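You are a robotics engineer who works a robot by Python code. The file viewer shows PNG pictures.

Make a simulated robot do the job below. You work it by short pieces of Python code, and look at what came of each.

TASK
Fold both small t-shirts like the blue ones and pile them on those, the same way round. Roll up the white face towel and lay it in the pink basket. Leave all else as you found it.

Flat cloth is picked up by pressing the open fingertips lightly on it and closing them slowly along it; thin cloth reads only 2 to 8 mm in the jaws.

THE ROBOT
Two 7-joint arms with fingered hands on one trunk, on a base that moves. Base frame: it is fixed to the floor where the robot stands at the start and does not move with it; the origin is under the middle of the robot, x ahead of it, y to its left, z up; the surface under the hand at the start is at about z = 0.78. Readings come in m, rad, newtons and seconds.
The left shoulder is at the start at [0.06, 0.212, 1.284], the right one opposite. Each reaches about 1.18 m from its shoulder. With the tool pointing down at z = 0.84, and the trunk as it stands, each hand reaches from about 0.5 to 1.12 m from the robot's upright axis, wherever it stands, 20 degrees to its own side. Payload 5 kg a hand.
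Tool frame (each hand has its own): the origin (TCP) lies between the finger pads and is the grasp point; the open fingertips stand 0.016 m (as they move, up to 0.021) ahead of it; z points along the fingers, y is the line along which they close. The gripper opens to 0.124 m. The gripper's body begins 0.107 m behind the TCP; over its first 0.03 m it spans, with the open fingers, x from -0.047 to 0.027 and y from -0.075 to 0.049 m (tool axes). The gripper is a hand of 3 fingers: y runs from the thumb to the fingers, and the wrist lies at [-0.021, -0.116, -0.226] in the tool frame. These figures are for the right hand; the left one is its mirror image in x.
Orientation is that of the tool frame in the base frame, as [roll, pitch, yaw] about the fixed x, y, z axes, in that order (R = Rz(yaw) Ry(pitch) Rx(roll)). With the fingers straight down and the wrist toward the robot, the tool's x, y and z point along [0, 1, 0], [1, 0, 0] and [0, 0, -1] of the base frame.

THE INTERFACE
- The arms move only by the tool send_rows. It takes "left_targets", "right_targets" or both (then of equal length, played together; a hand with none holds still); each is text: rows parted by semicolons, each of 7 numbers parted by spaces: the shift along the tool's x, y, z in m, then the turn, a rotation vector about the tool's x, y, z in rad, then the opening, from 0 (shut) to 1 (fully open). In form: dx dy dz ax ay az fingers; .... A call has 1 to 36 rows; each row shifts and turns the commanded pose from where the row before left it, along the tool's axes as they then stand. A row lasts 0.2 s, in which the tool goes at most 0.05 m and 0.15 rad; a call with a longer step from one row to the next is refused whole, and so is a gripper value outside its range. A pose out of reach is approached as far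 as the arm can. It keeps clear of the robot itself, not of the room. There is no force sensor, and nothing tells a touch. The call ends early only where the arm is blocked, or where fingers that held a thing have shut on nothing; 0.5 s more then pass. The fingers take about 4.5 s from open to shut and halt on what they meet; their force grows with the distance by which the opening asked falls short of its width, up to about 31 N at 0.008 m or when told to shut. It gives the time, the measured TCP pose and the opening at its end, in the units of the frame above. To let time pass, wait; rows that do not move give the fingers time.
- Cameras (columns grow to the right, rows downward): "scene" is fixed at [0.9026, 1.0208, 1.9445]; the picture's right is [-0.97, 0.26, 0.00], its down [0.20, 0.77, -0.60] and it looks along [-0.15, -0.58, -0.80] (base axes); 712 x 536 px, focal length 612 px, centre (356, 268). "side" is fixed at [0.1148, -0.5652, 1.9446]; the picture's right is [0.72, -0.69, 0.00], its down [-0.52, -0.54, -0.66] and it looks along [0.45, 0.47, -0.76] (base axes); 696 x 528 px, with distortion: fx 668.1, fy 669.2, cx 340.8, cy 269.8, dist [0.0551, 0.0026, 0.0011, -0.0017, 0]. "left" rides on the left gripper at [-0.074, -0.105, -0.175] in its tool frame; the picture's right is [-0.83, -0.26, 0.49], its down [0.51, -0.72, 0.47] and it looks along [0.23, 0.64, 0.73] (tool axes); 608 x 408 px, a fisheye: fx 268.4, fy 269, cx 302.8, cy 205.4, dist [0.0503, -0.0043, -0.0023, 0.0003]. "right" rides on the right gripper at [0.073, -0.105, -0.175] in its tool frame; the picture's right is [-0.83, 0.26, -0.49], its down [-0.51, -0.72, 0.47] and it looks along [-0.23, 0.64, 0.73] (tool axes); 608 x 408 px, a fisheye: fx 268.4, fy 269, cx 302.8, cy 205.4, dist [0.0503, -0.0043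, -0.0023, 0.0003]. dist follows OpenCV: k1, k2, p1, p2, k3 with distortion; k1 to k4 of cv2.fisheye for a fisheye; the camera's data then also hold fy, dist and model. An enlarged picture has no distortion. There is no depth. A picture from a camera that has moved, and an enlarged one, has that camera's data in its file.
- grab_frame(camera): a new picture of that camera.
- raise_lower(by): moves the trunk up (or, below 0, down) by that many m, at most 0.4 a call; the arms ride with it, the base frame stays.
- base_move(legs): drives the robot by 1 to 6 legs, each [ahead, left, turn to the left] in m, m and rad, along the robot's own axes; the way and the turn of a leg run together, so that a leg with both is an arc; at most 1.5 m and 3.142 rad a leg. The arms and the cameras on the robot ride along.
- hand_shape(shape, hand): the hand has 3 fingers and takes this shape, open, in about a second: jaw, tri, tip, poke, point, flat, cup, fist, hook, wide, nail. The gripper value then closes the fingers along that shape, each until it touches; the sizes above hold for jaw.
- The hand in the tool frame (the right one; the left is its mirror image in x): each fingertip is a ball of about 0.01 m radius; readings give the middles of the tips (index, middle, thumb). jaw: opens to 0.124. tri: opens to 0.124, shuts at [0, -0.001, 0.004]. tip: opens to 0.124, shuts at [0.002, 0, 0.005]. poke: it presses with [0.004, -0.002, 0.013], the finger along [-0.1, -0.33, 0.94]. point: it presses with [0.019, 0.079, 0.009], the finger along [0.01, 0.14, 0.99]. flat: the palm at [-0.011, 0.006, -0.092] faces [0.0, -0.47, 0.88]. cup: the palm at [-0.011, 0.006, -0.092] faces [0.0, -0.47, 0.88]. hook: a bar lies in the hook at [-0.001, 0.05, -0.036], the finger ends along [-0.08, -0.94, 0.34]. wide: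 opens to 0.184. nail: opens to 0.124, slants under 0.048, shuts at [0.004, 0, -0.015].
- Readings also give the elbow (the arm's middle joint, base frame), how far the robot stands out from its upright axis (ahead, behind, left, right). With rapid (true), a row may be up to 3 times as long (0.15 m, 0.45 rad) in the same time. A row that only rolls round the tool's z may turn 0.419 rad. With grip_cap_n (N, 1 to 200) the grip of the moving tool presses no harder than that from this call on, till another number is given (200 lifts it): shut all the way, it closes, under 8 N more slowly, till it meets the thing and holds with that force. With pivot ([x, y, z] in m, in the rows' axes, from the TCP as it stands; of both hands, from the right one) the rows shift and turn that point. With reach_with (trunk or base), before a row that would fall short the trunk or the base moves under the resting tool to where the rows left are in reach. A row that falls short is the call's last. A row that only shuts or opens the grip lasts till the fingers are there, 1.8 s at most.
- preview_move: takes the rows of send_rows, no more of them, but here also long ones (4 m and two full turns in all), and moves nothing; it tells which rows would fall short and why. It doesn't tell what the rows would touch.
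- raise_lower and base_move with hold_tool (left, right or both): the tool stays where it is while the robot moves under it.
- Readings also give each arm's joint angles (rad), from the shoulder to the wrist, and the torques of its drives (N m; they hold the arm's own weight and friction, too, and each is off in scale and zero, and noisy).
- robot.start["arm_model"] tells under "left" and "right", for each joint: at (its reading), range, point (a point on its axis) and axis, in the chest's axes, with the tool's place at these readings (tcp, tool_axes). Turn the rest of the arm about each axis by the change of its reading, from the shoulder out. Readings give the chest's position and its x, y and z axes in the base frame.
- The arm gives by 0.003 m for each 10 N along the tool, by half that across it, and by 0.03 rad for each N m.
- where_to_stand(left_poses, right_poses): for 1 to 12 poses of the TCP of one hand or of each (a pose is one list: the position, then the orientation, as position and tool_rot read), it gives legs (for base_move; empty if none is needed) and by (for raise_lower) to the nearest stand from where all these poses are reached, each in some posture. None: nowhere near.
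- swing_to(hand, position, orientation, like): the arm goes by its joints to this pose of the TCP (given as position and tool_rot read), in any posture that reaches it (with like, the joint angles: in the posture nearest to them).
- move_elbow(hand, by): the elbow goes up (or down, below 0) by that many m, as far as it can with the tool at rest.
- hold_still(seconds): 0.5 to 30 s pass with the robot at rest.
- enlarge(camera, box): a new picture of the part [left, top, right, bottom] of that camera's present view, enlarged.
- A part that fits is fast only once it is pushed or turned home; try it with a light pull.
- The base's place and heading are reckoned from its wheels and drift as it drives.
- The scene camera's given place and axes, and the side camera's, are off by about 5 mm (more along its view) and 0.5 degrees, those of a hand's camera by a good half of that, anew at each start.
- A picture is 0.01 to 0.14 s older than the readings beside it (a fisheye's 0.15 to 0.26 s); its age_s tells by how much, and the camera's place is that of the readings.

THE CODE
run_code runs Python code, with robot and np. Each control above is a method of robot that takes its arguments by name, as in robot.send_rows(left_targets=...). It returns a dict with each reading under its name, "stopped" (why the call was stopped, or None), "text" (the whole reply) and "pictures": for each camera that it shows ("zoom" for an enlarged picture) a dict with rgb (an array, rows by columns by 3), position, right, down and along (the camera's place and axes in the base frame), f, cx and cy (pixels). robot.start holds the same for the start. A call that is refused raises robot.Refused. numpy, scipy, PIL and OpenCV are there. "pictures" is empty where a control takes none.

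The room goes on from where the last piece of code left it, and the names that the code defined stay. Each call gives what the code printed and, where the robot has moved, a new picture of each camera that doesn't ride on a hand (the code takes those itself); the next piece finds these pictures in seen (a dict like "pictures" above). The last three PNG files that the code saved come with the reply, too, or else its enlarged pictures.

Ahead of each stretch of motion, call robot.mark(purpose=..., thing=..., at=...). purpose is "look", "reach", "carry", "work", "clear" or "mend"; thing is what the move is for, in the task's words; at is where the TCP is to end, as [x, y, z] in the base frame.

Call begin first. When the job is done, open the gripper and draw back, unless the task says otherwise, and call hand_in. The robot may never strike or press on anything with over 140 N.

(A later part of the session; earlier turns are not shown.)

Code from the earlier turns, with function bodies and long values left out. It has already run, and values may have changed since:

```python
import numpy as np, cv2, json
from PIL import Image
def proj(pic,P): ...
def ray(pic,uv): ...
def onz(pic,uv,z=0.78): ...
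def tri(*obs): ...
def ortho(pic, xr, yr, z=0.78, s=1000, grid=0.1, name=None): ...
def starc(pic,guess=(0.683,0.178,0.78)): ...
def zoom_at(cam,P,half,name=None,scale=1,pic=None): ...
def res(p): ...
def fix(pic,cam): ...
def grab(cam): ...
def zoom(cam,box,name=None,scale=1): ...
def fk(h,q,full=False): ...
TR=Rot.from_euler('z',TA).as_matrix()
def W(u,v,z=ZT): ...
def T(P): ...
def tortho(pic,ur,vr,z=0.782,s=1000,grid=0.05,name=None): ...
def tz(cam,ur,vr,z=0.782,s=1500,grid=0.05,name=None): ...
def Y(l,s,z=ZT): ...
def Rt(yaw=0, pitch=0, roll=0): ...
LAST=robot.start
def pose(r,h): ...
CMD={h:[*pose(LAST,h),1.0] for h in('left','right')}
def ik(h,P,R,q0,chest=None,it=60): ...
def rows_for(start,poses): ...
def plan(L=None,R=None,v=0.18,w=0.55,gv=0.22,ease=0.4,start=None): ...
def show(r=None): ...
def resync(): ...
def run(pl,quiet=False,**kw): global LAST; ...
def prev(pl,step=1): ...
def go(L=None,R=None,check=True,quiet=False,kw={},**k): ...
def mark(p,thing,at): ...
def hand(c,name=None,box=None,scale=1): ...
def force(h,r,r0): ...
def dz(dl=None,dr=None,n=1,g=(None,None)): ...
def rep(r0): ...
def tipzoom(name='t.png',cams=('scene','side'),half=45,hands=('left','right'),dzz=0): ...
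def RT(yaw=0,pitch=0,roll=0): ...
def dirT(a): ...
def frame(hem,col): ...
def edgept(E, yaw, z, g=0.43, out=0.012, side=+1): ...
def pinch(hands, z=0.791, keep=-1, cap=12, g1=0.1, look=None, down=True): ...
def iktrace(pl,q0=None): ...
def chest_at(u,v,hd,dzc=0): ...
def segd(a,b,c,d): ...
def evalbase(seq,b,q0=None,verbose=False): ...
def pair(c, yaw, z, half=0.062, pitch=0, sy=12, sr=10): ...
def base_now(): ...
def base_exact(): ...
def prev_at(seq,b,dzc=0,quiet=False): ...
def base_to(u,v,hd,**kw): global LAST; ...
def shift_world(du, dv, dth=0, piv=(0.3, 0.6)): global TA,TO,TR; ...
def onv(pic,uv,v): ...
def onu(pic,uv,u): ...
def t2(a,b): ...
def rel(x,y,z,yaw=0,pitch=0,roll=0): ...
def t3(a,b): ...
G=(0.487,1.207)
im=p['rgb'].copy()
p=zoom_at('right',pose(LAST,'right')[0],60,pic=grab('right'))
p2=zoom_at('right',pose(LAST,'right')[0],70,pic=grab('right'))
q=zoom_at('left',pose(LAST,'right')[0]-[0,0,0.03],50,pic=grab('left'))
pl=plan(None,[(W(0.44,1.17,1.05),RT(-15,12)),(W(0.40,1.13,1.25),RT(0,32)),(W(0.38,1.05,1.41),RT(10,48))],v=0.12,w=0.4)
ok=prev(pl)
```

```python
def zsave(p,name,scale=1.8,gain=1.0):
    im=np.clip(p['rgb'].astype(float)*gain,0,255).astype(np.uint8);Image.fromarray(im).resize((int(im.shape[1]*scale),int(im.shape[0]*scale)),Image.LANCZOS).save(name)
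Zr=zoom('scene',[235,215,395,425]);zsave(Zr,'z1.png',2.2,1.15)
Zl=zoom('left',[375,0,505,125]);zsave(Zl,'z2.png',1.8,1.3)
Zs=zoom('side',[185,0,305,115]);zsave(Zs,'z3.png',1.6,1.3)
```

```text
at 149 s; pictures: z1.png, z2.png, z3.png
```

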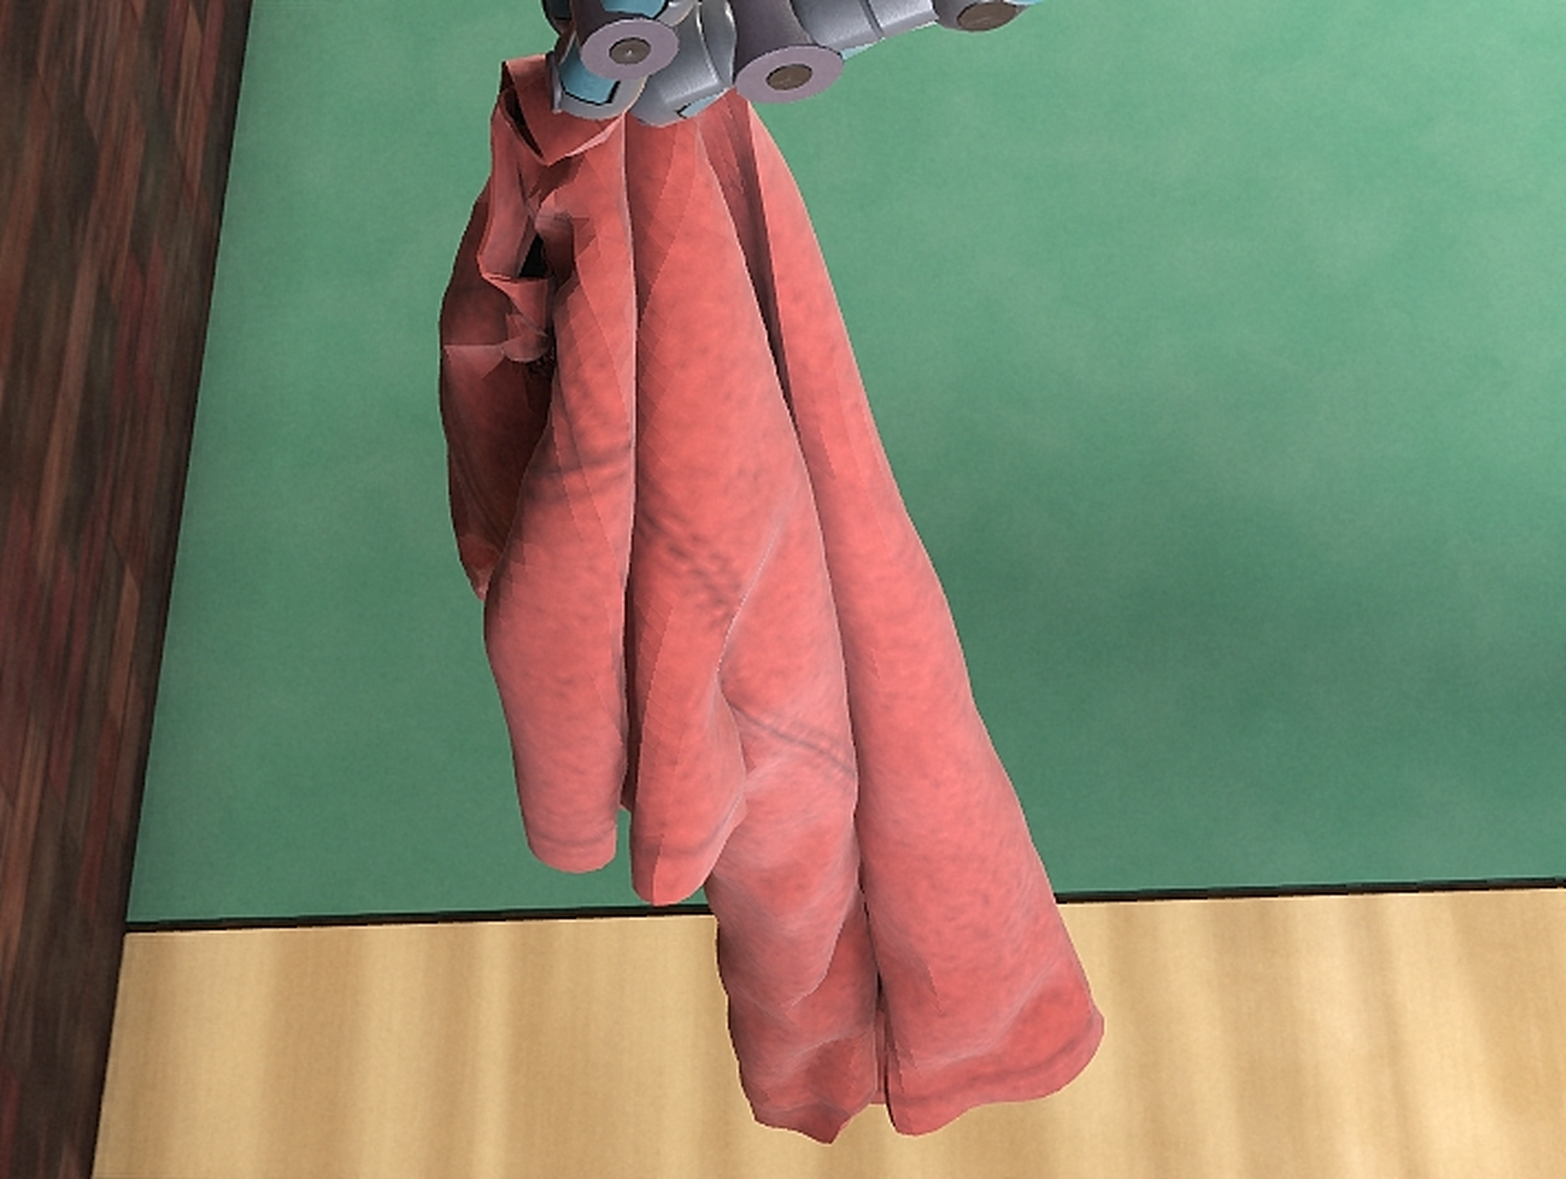

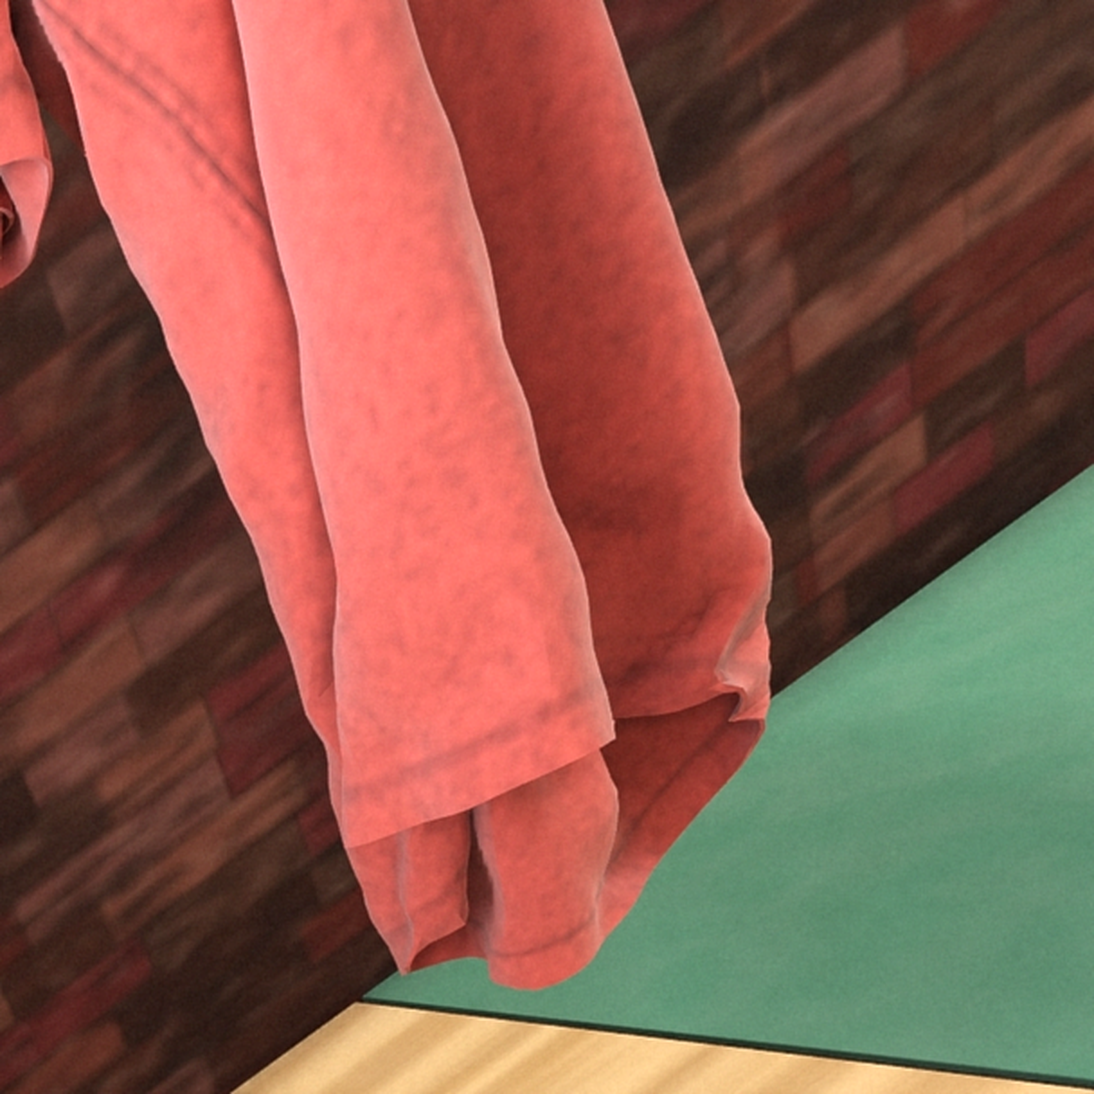

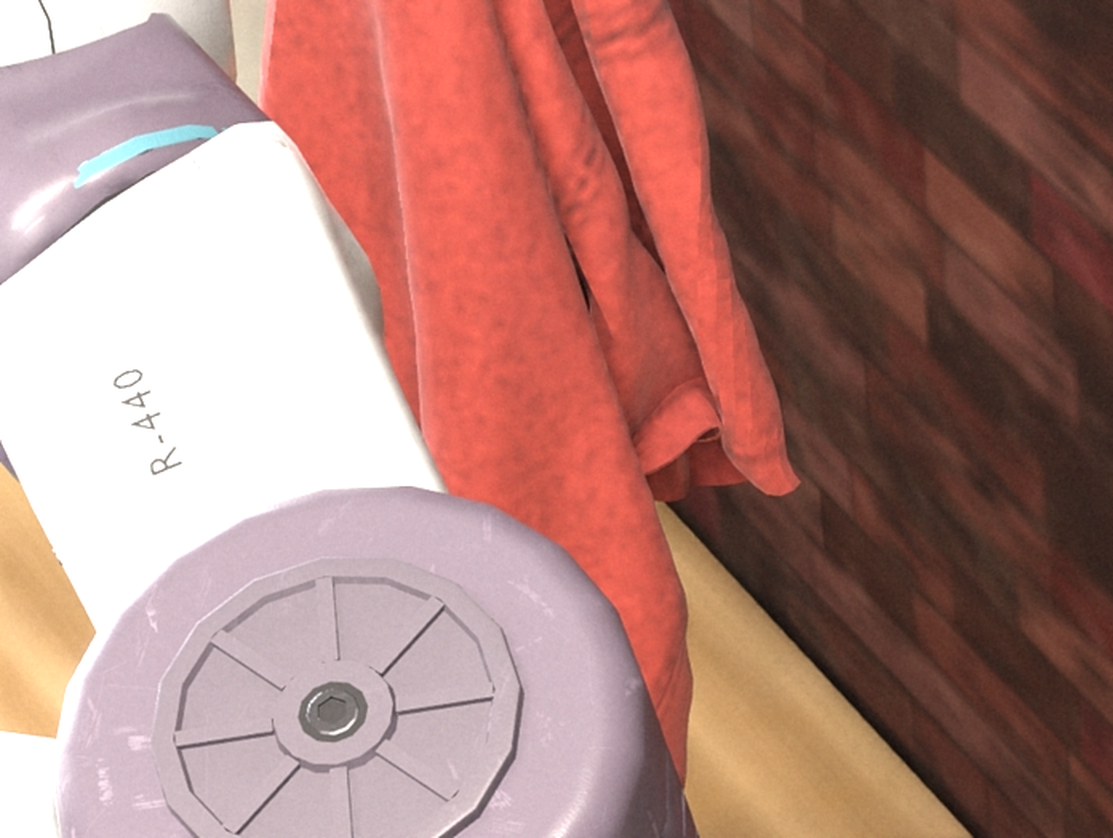

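```python
mark('carry','red t-shirt',W(0.30,0.46,1.41))
base_to(-0.47,0.52,3)
Zr=zoom_at('scene',pose(LAST,'right')[0]-[0,0,0.25],130,pic=grab('scene'));zsave(Zr,'z1.png',2.2,1.15)
hand('left','l.png');hand('right','r.png');
```

```text
base T [-0.47   0.521] hd 2.7 [-0.0878, 0.2278, -0.181] None
left T [0.1352 0.8895 1.0304] err [0. 0. 0.] rot 0.000 w 0.0473 tipz [1.037  1.0371 1.0145] q [1.74, 1.55, -1.55, 2.23, 0.97, -0.48, 0.57]
right T [0.3027 0.4794 1.4094] err [0. 0. 0.] rot 0.000 w 0.0 tipz [1.4118 1.4118 1.3993] q [2.13, 0.7, -1.3, 2.1, 0.39, -1.57, 1.32]
t 153.7 stopped None
at 155 s; pictures: scene, side, z1.png, l.png, r.png
```

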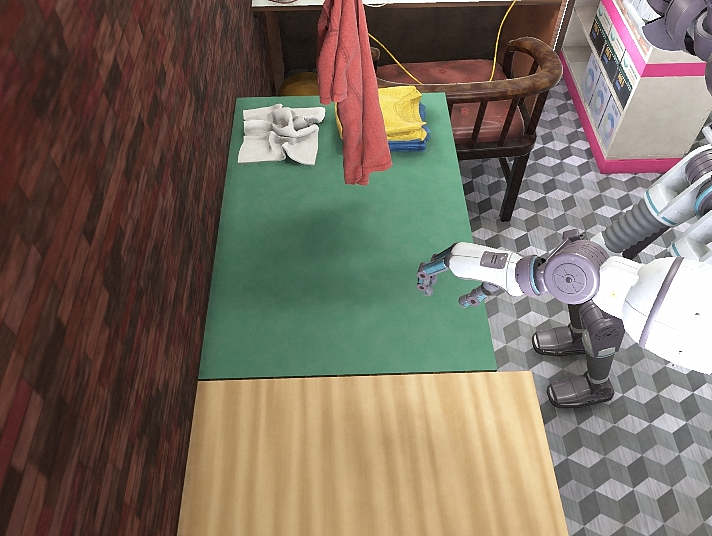

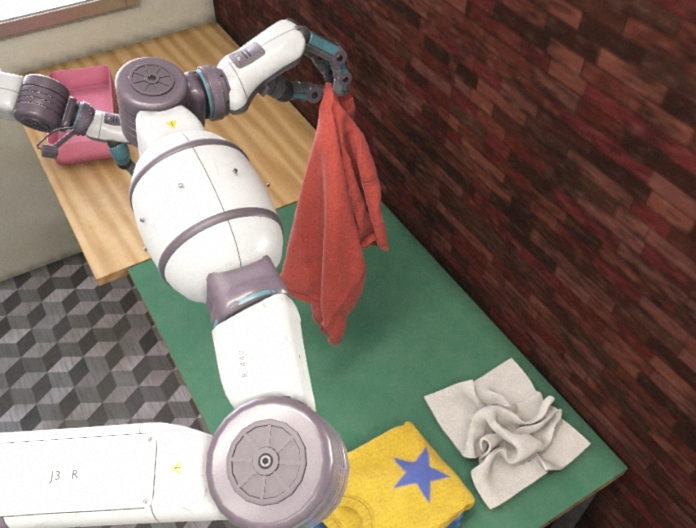

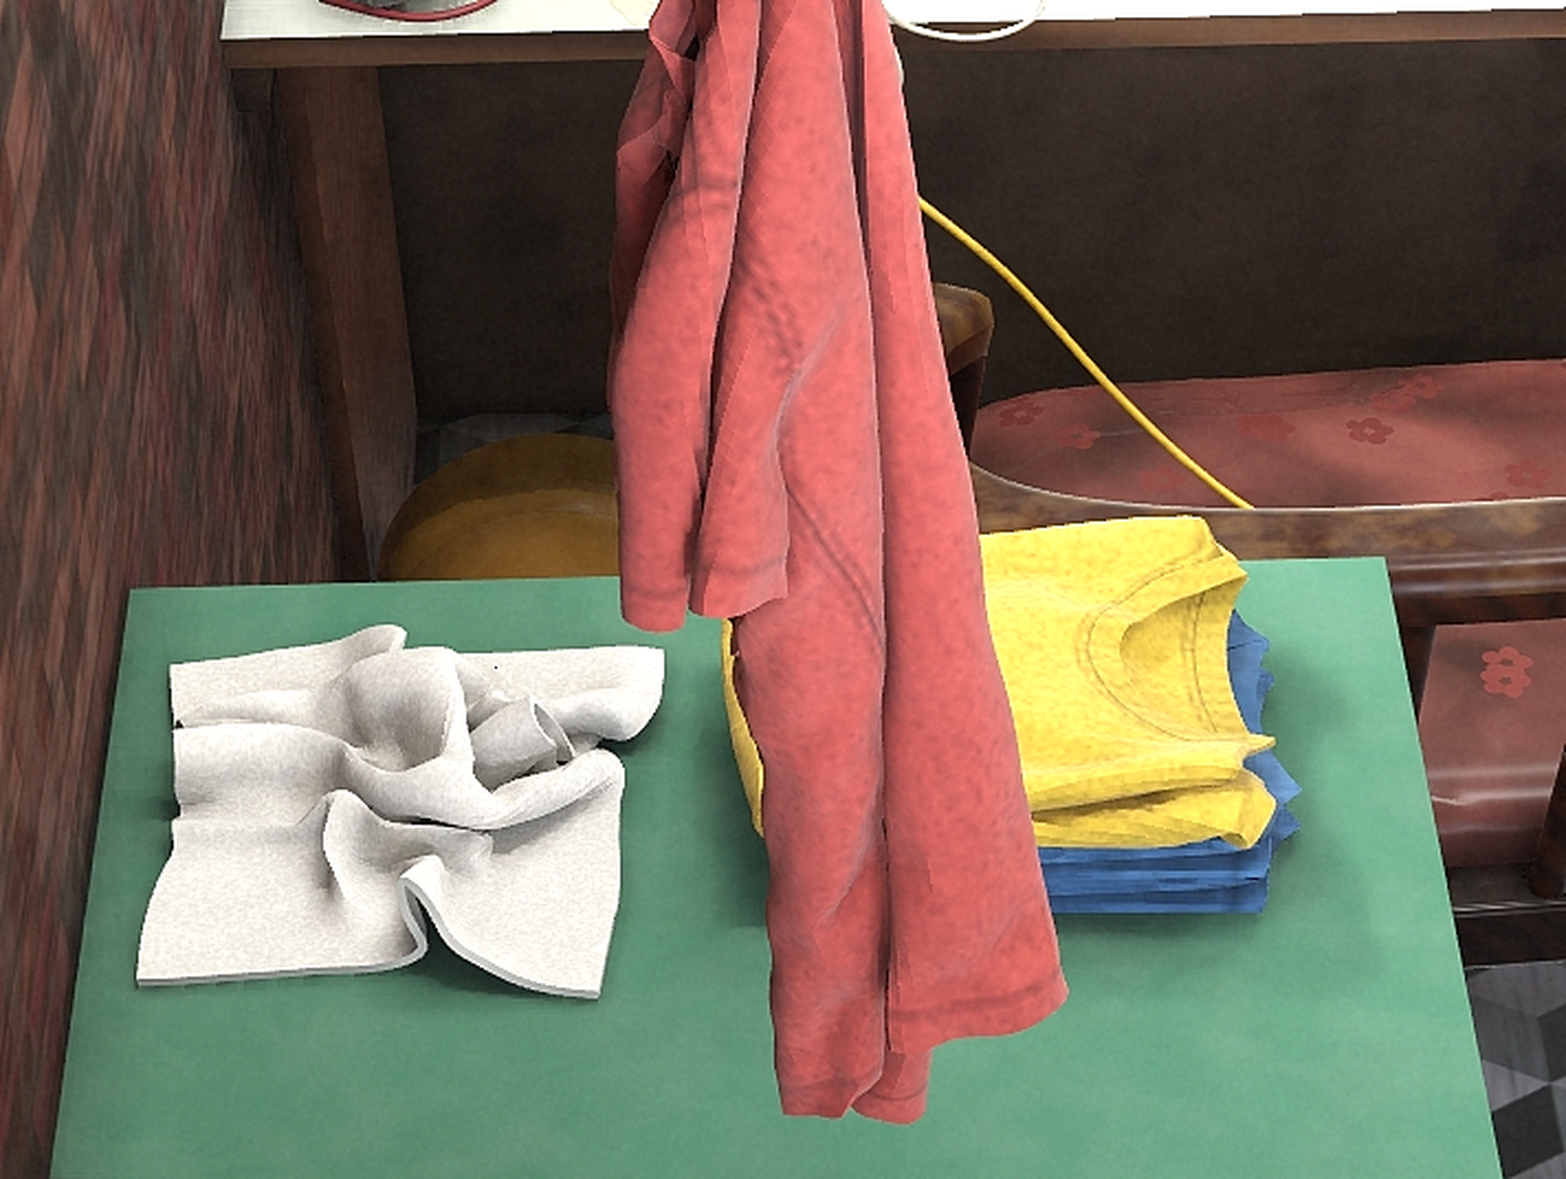

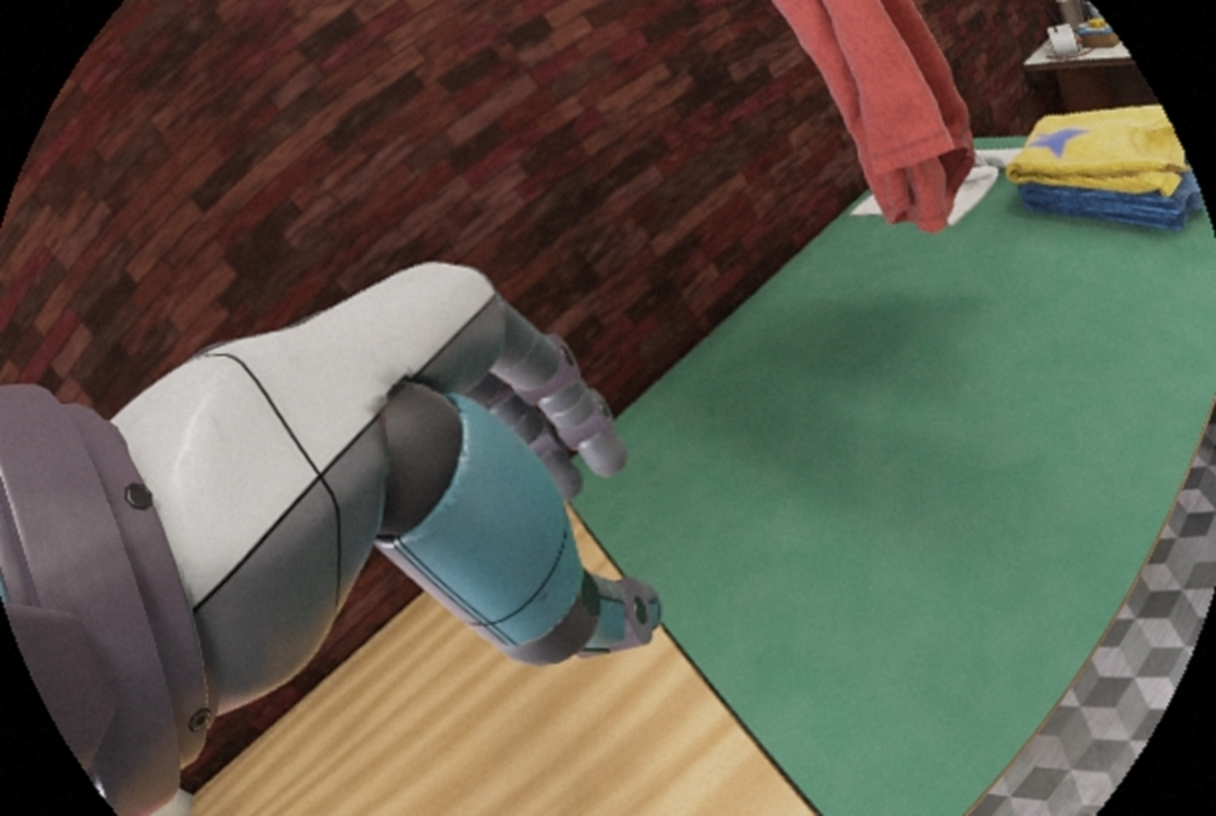

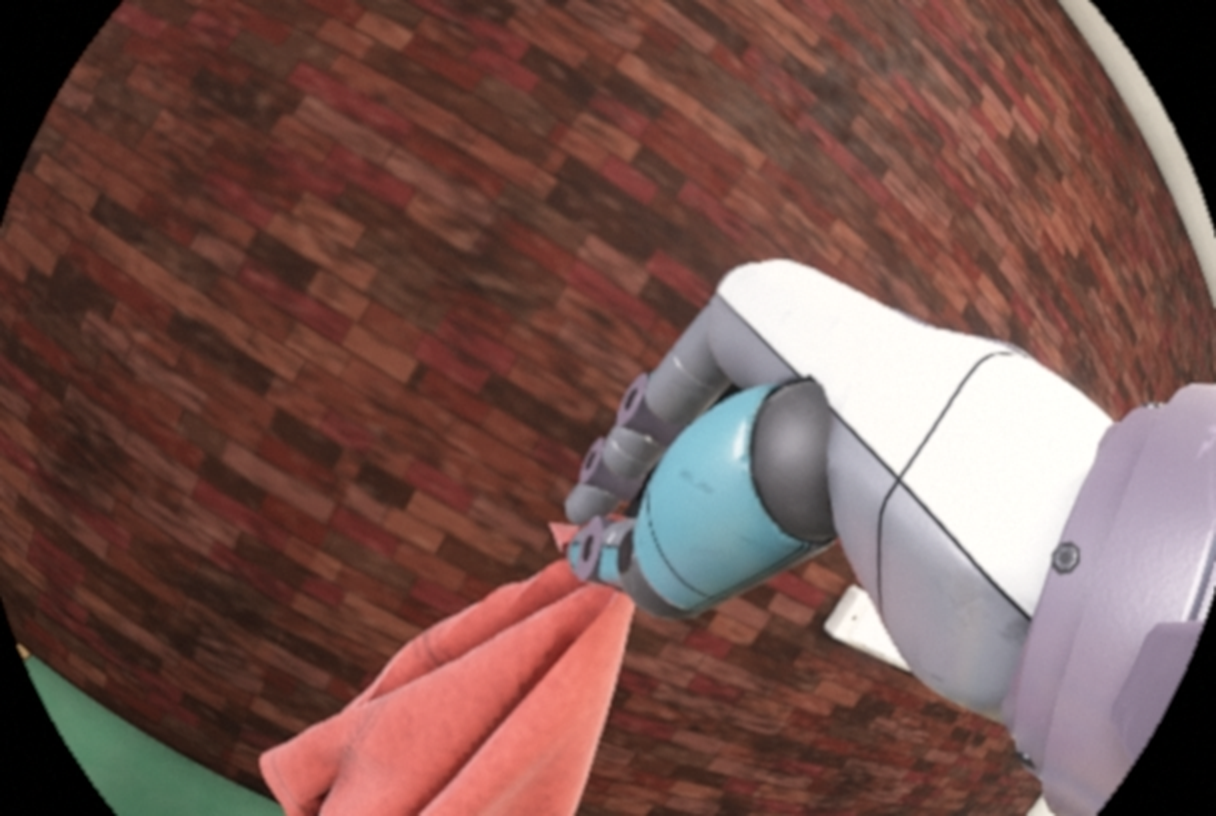

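```python
Zs=zoom('side',[265,75,425,350]);zsave(Zs,'z2.png',2.4,1.3)
Zh=zoom('right',[115,255,325,408]);zsave(Zh,'z3.png',1.8,0.9)
rc=grab('right');print(onu(rc,(413,315),0.6),onu(rc,(430,295),0.6))
```

```text
[0.6        0.01604725 1.34857966] [0.6        0.00363152 1.41519945]
at 156 s; pictures: z2.png, z3.png
```

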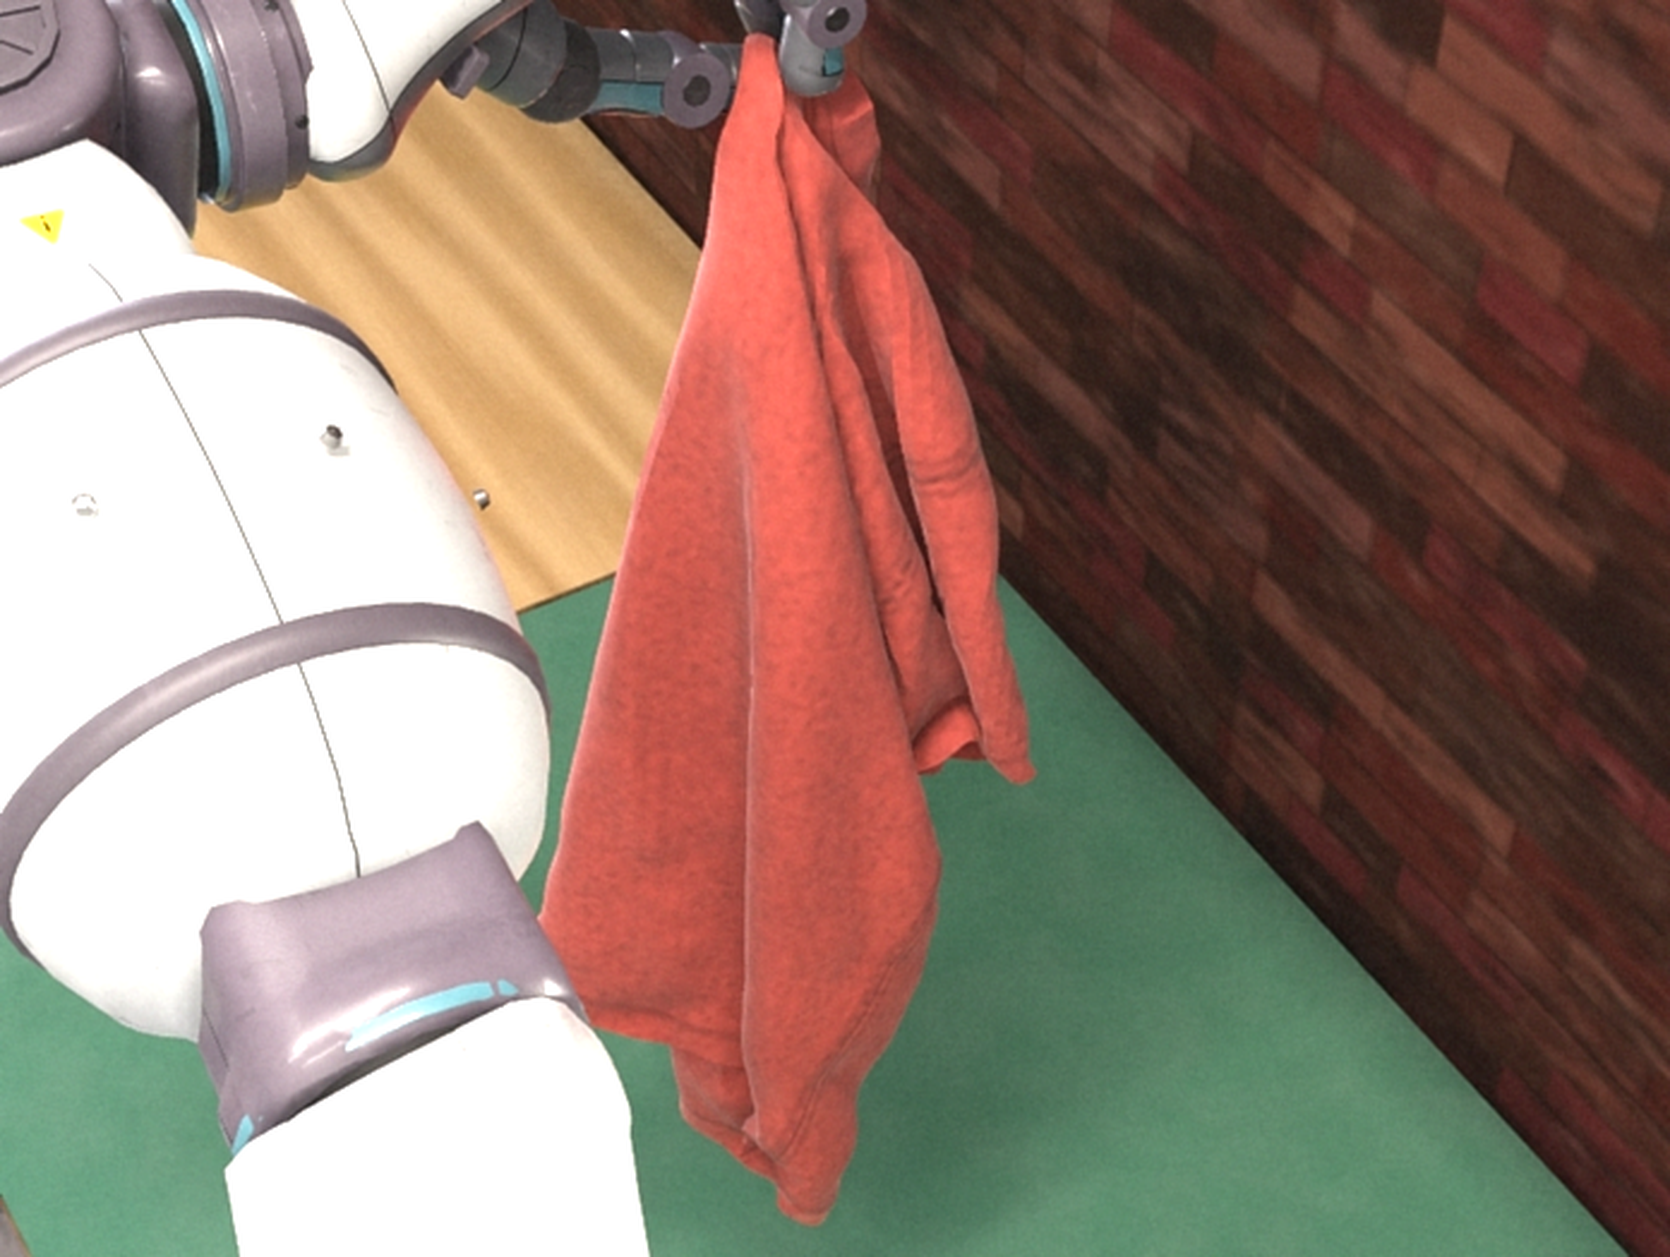

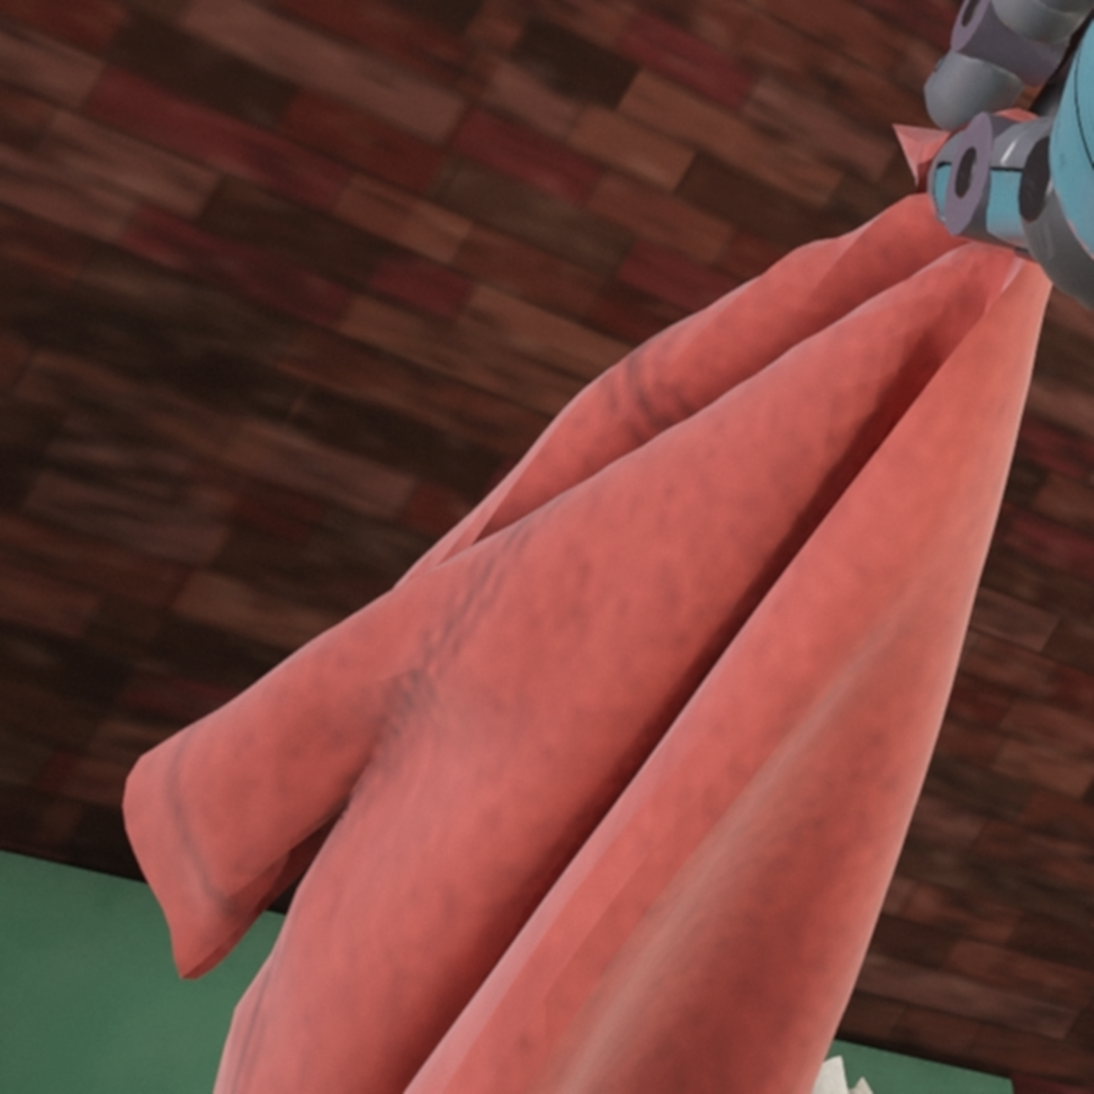

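```python
print([onv(Zr,np.array((650,625))/2.2,v).round(3) for v in (0.48,0.5,0.52,0.54)])
for a,b in [((700,612),(128,795)),((785,595),(190,975))]:
    P,e=tri((Zr,np.array(a)/2.2),(Zh,np.array(b)/1.8));print(T(P).round(3),e)
def Rzy(z,y):
    z=TR@np.array(z,float);z/=np.linalg.norm(z);y=TR@np.array(y,float);y-=z*(y@z);y/=np.linalg.norm(y);return np.c_[np.cross(y,z),y,z]
RL=Rzy((0.0,-1,-0.25),(1,0,0))
pl=plan([(W(0.25,0.78,1.08),RT(-20,15,35),0.4),(W(0.385,0.66,1.17),RL,0.4)],None,v=0.15,w=0.55);prev(pl);iktrace(pl);
```

```text
[array([0.35 , 0.48 , 1.129]), array([0.349, 0.5  , 1.145]), array([0.348, 0.52 , 1.161]), array([0.348, 0.54 , 1.177])]
[0.326 0.56  1.19 ] [np.float64(0.007215531188130181), np.float64(0.007215531188130089)]
[0.301 0.533 1.179] [np.float64(0.0029442818216072), np.float64(0.0029442818216072484)]
15 rows; every row is in reach
left [ 1.72  0.89 -1.37  1.54  2.43 -0.37  0.37] maxerr 0.0000 elbow [0.39 0.71 1.21] wrist [0.72 0.41 1.2 ]
at 156 s; pictures: scene, side
```

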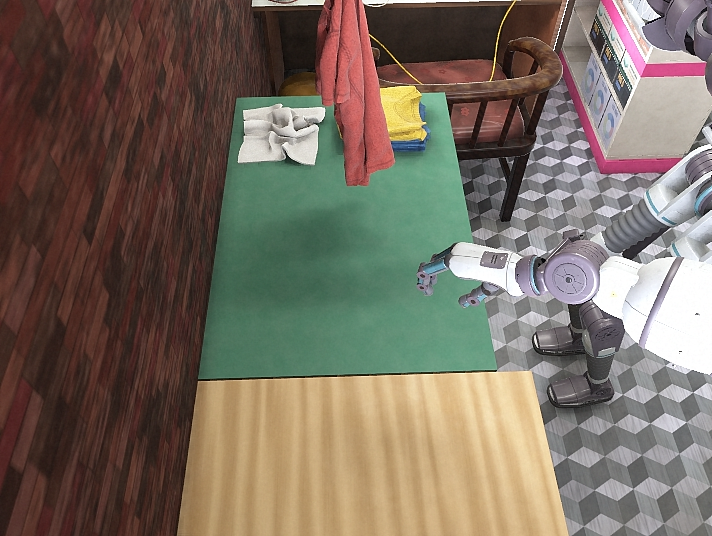

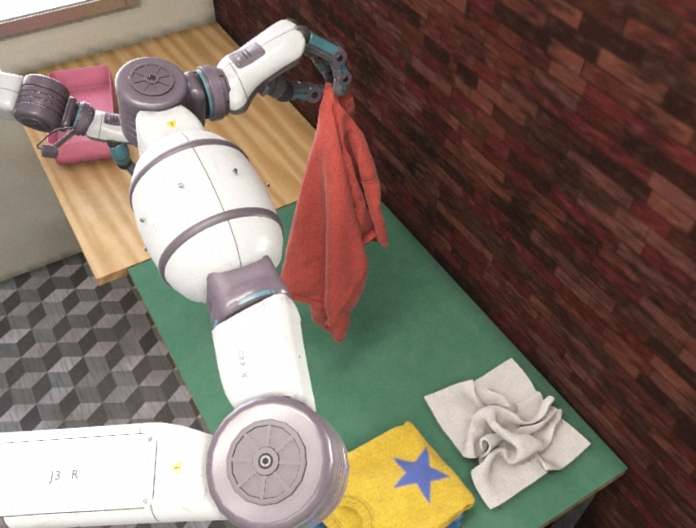

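```python
mark('reach','red t-shirt',W(0.355,0.55,1.205))
RL=Rzy((0.1,-1,-0.3),(1,0,0))
go([(W(0.25,0.80,1.12),RT(-15,12,38),0.4),(W(0.345,0.67,1.235),RL,0.4)],None,v=0.15,w=0.55)
def settle(t=2.0):
    global LAST
    LAST=robot.hold_still(seconds=t)
Zl=zoom_at('left',W(0.35,0.54,1.22),110,pic=grab('left'));zsave(Zl,'z1.png',1.8,1.1)
Zr=zoom_at('scene',W(0.35,0.54,1.22),80,pic=grab('scene'));zsave(Zr,'z2.png',1.8,1.1)
hand('left','l.png');
```

```text
15 rows; every row is in reach
left T [0.3452 0.6704 1.2347] err [ 0.3  0.3 -0.3] rot 0.004 w 0.0473 tipz [1.2428 1.2188 1.2327] q [1.93, 1.01, -1.54, 1.75, 2.04, -0.24, 0.87]
right T [0.3024 0.4795 1.4096] err [-0.3  0.2  0.2] rot 0.002 w 0.0 tipz [1.412  1.412  1.3995] q [2.13, 0.7, -1.3, 2.1, 0.39, -1.57, 1.32]
t 159.2 stopped None
at 160 s; pictures: scene, side, z1.png, z2.png, l.png
```

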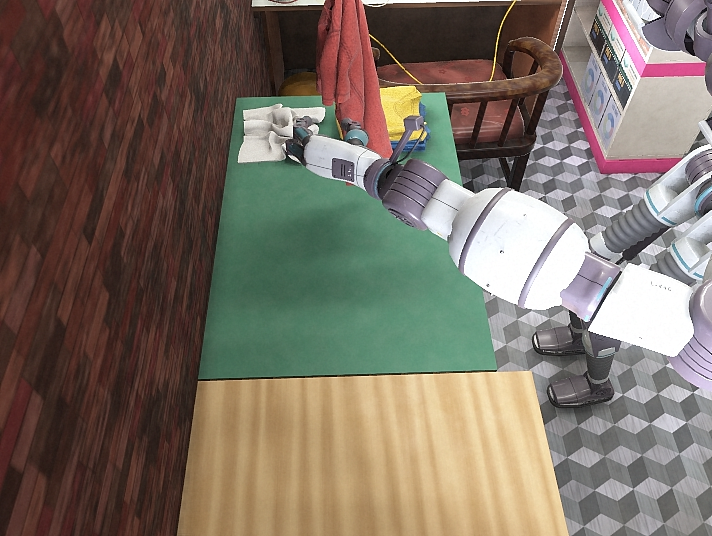

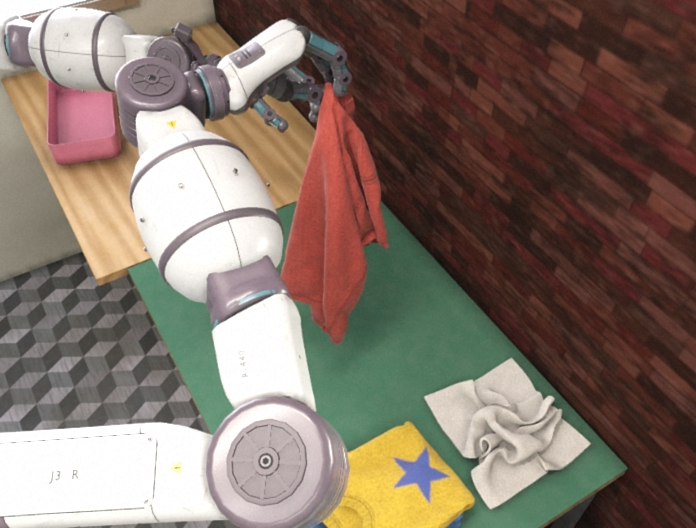

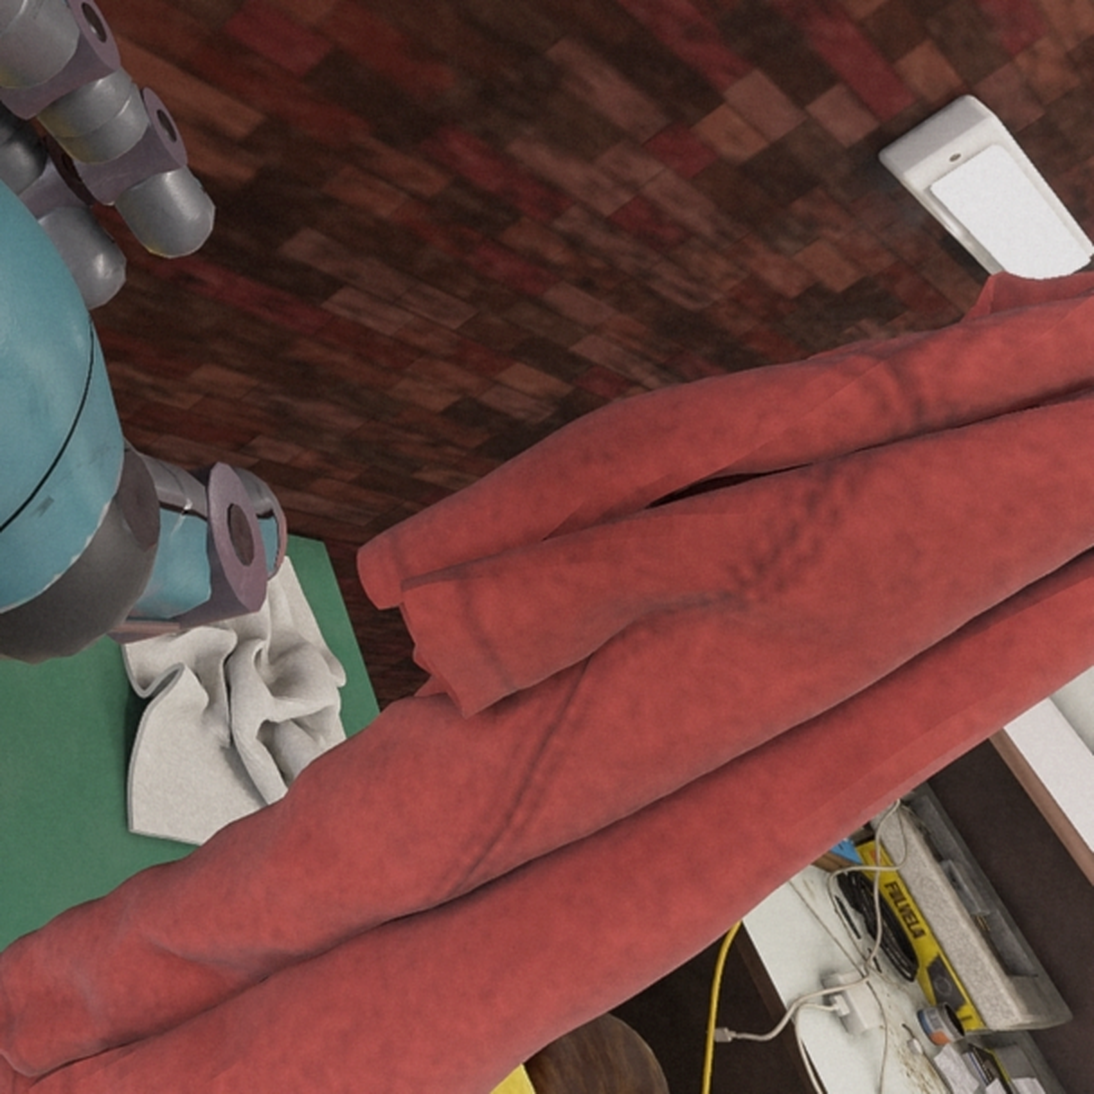

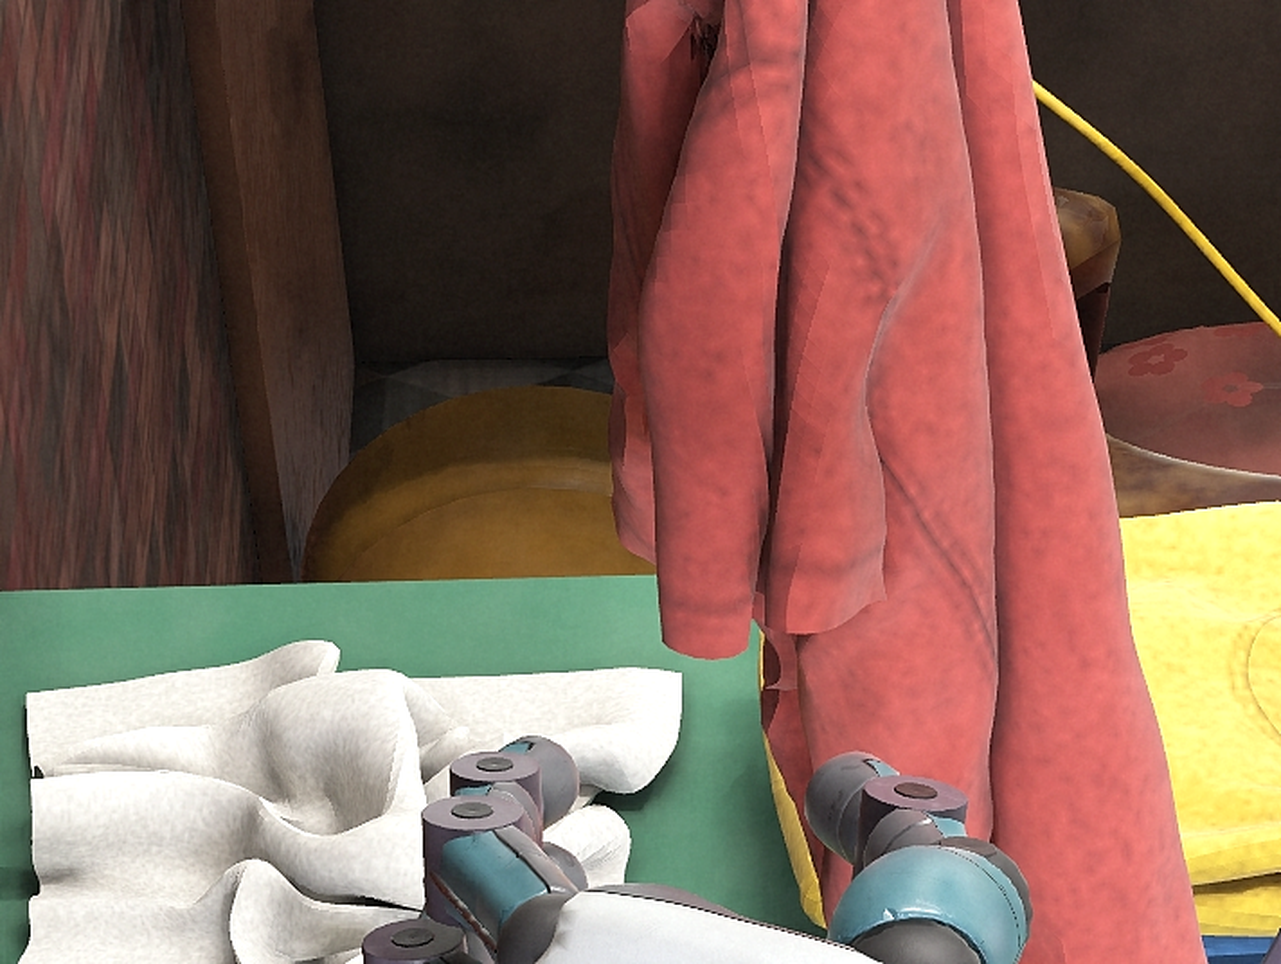

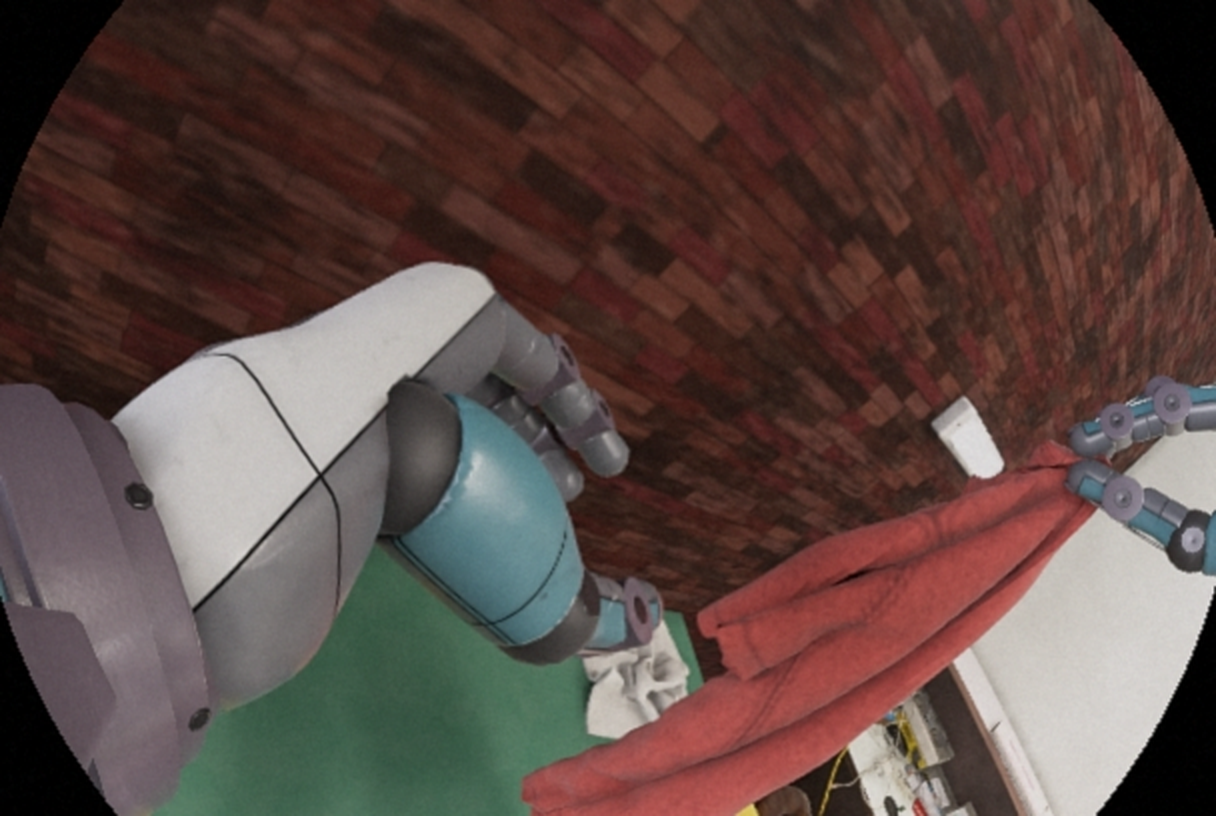

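```python
Zl=zoom_at('left',W(0.35,0.54,1.19),50,pic=grab('left'));Zr=zoom_at('scene',W(0.35,0.54,1.19),45,pic=grab('scene'))
im1=Zl['rgb'].copy();im2=Zr['rgb'].copy()
for v,c in zip((0.50,0.52,0.54,0.56),((255,255,0),(0,255,0),(0,255,255),(255,255,255))):
    pass
Image.fromarray(np.hstack([im1[:536],im2])).resize((1848,750),Image.LANCZOS).save('z1.png')
Zh=zoom('right',[115,300,235,408]);zsave(Zh,'z3.png',1.2,0.9)
```

```text
at 160 s; pictures: z1.png, z3.png
```

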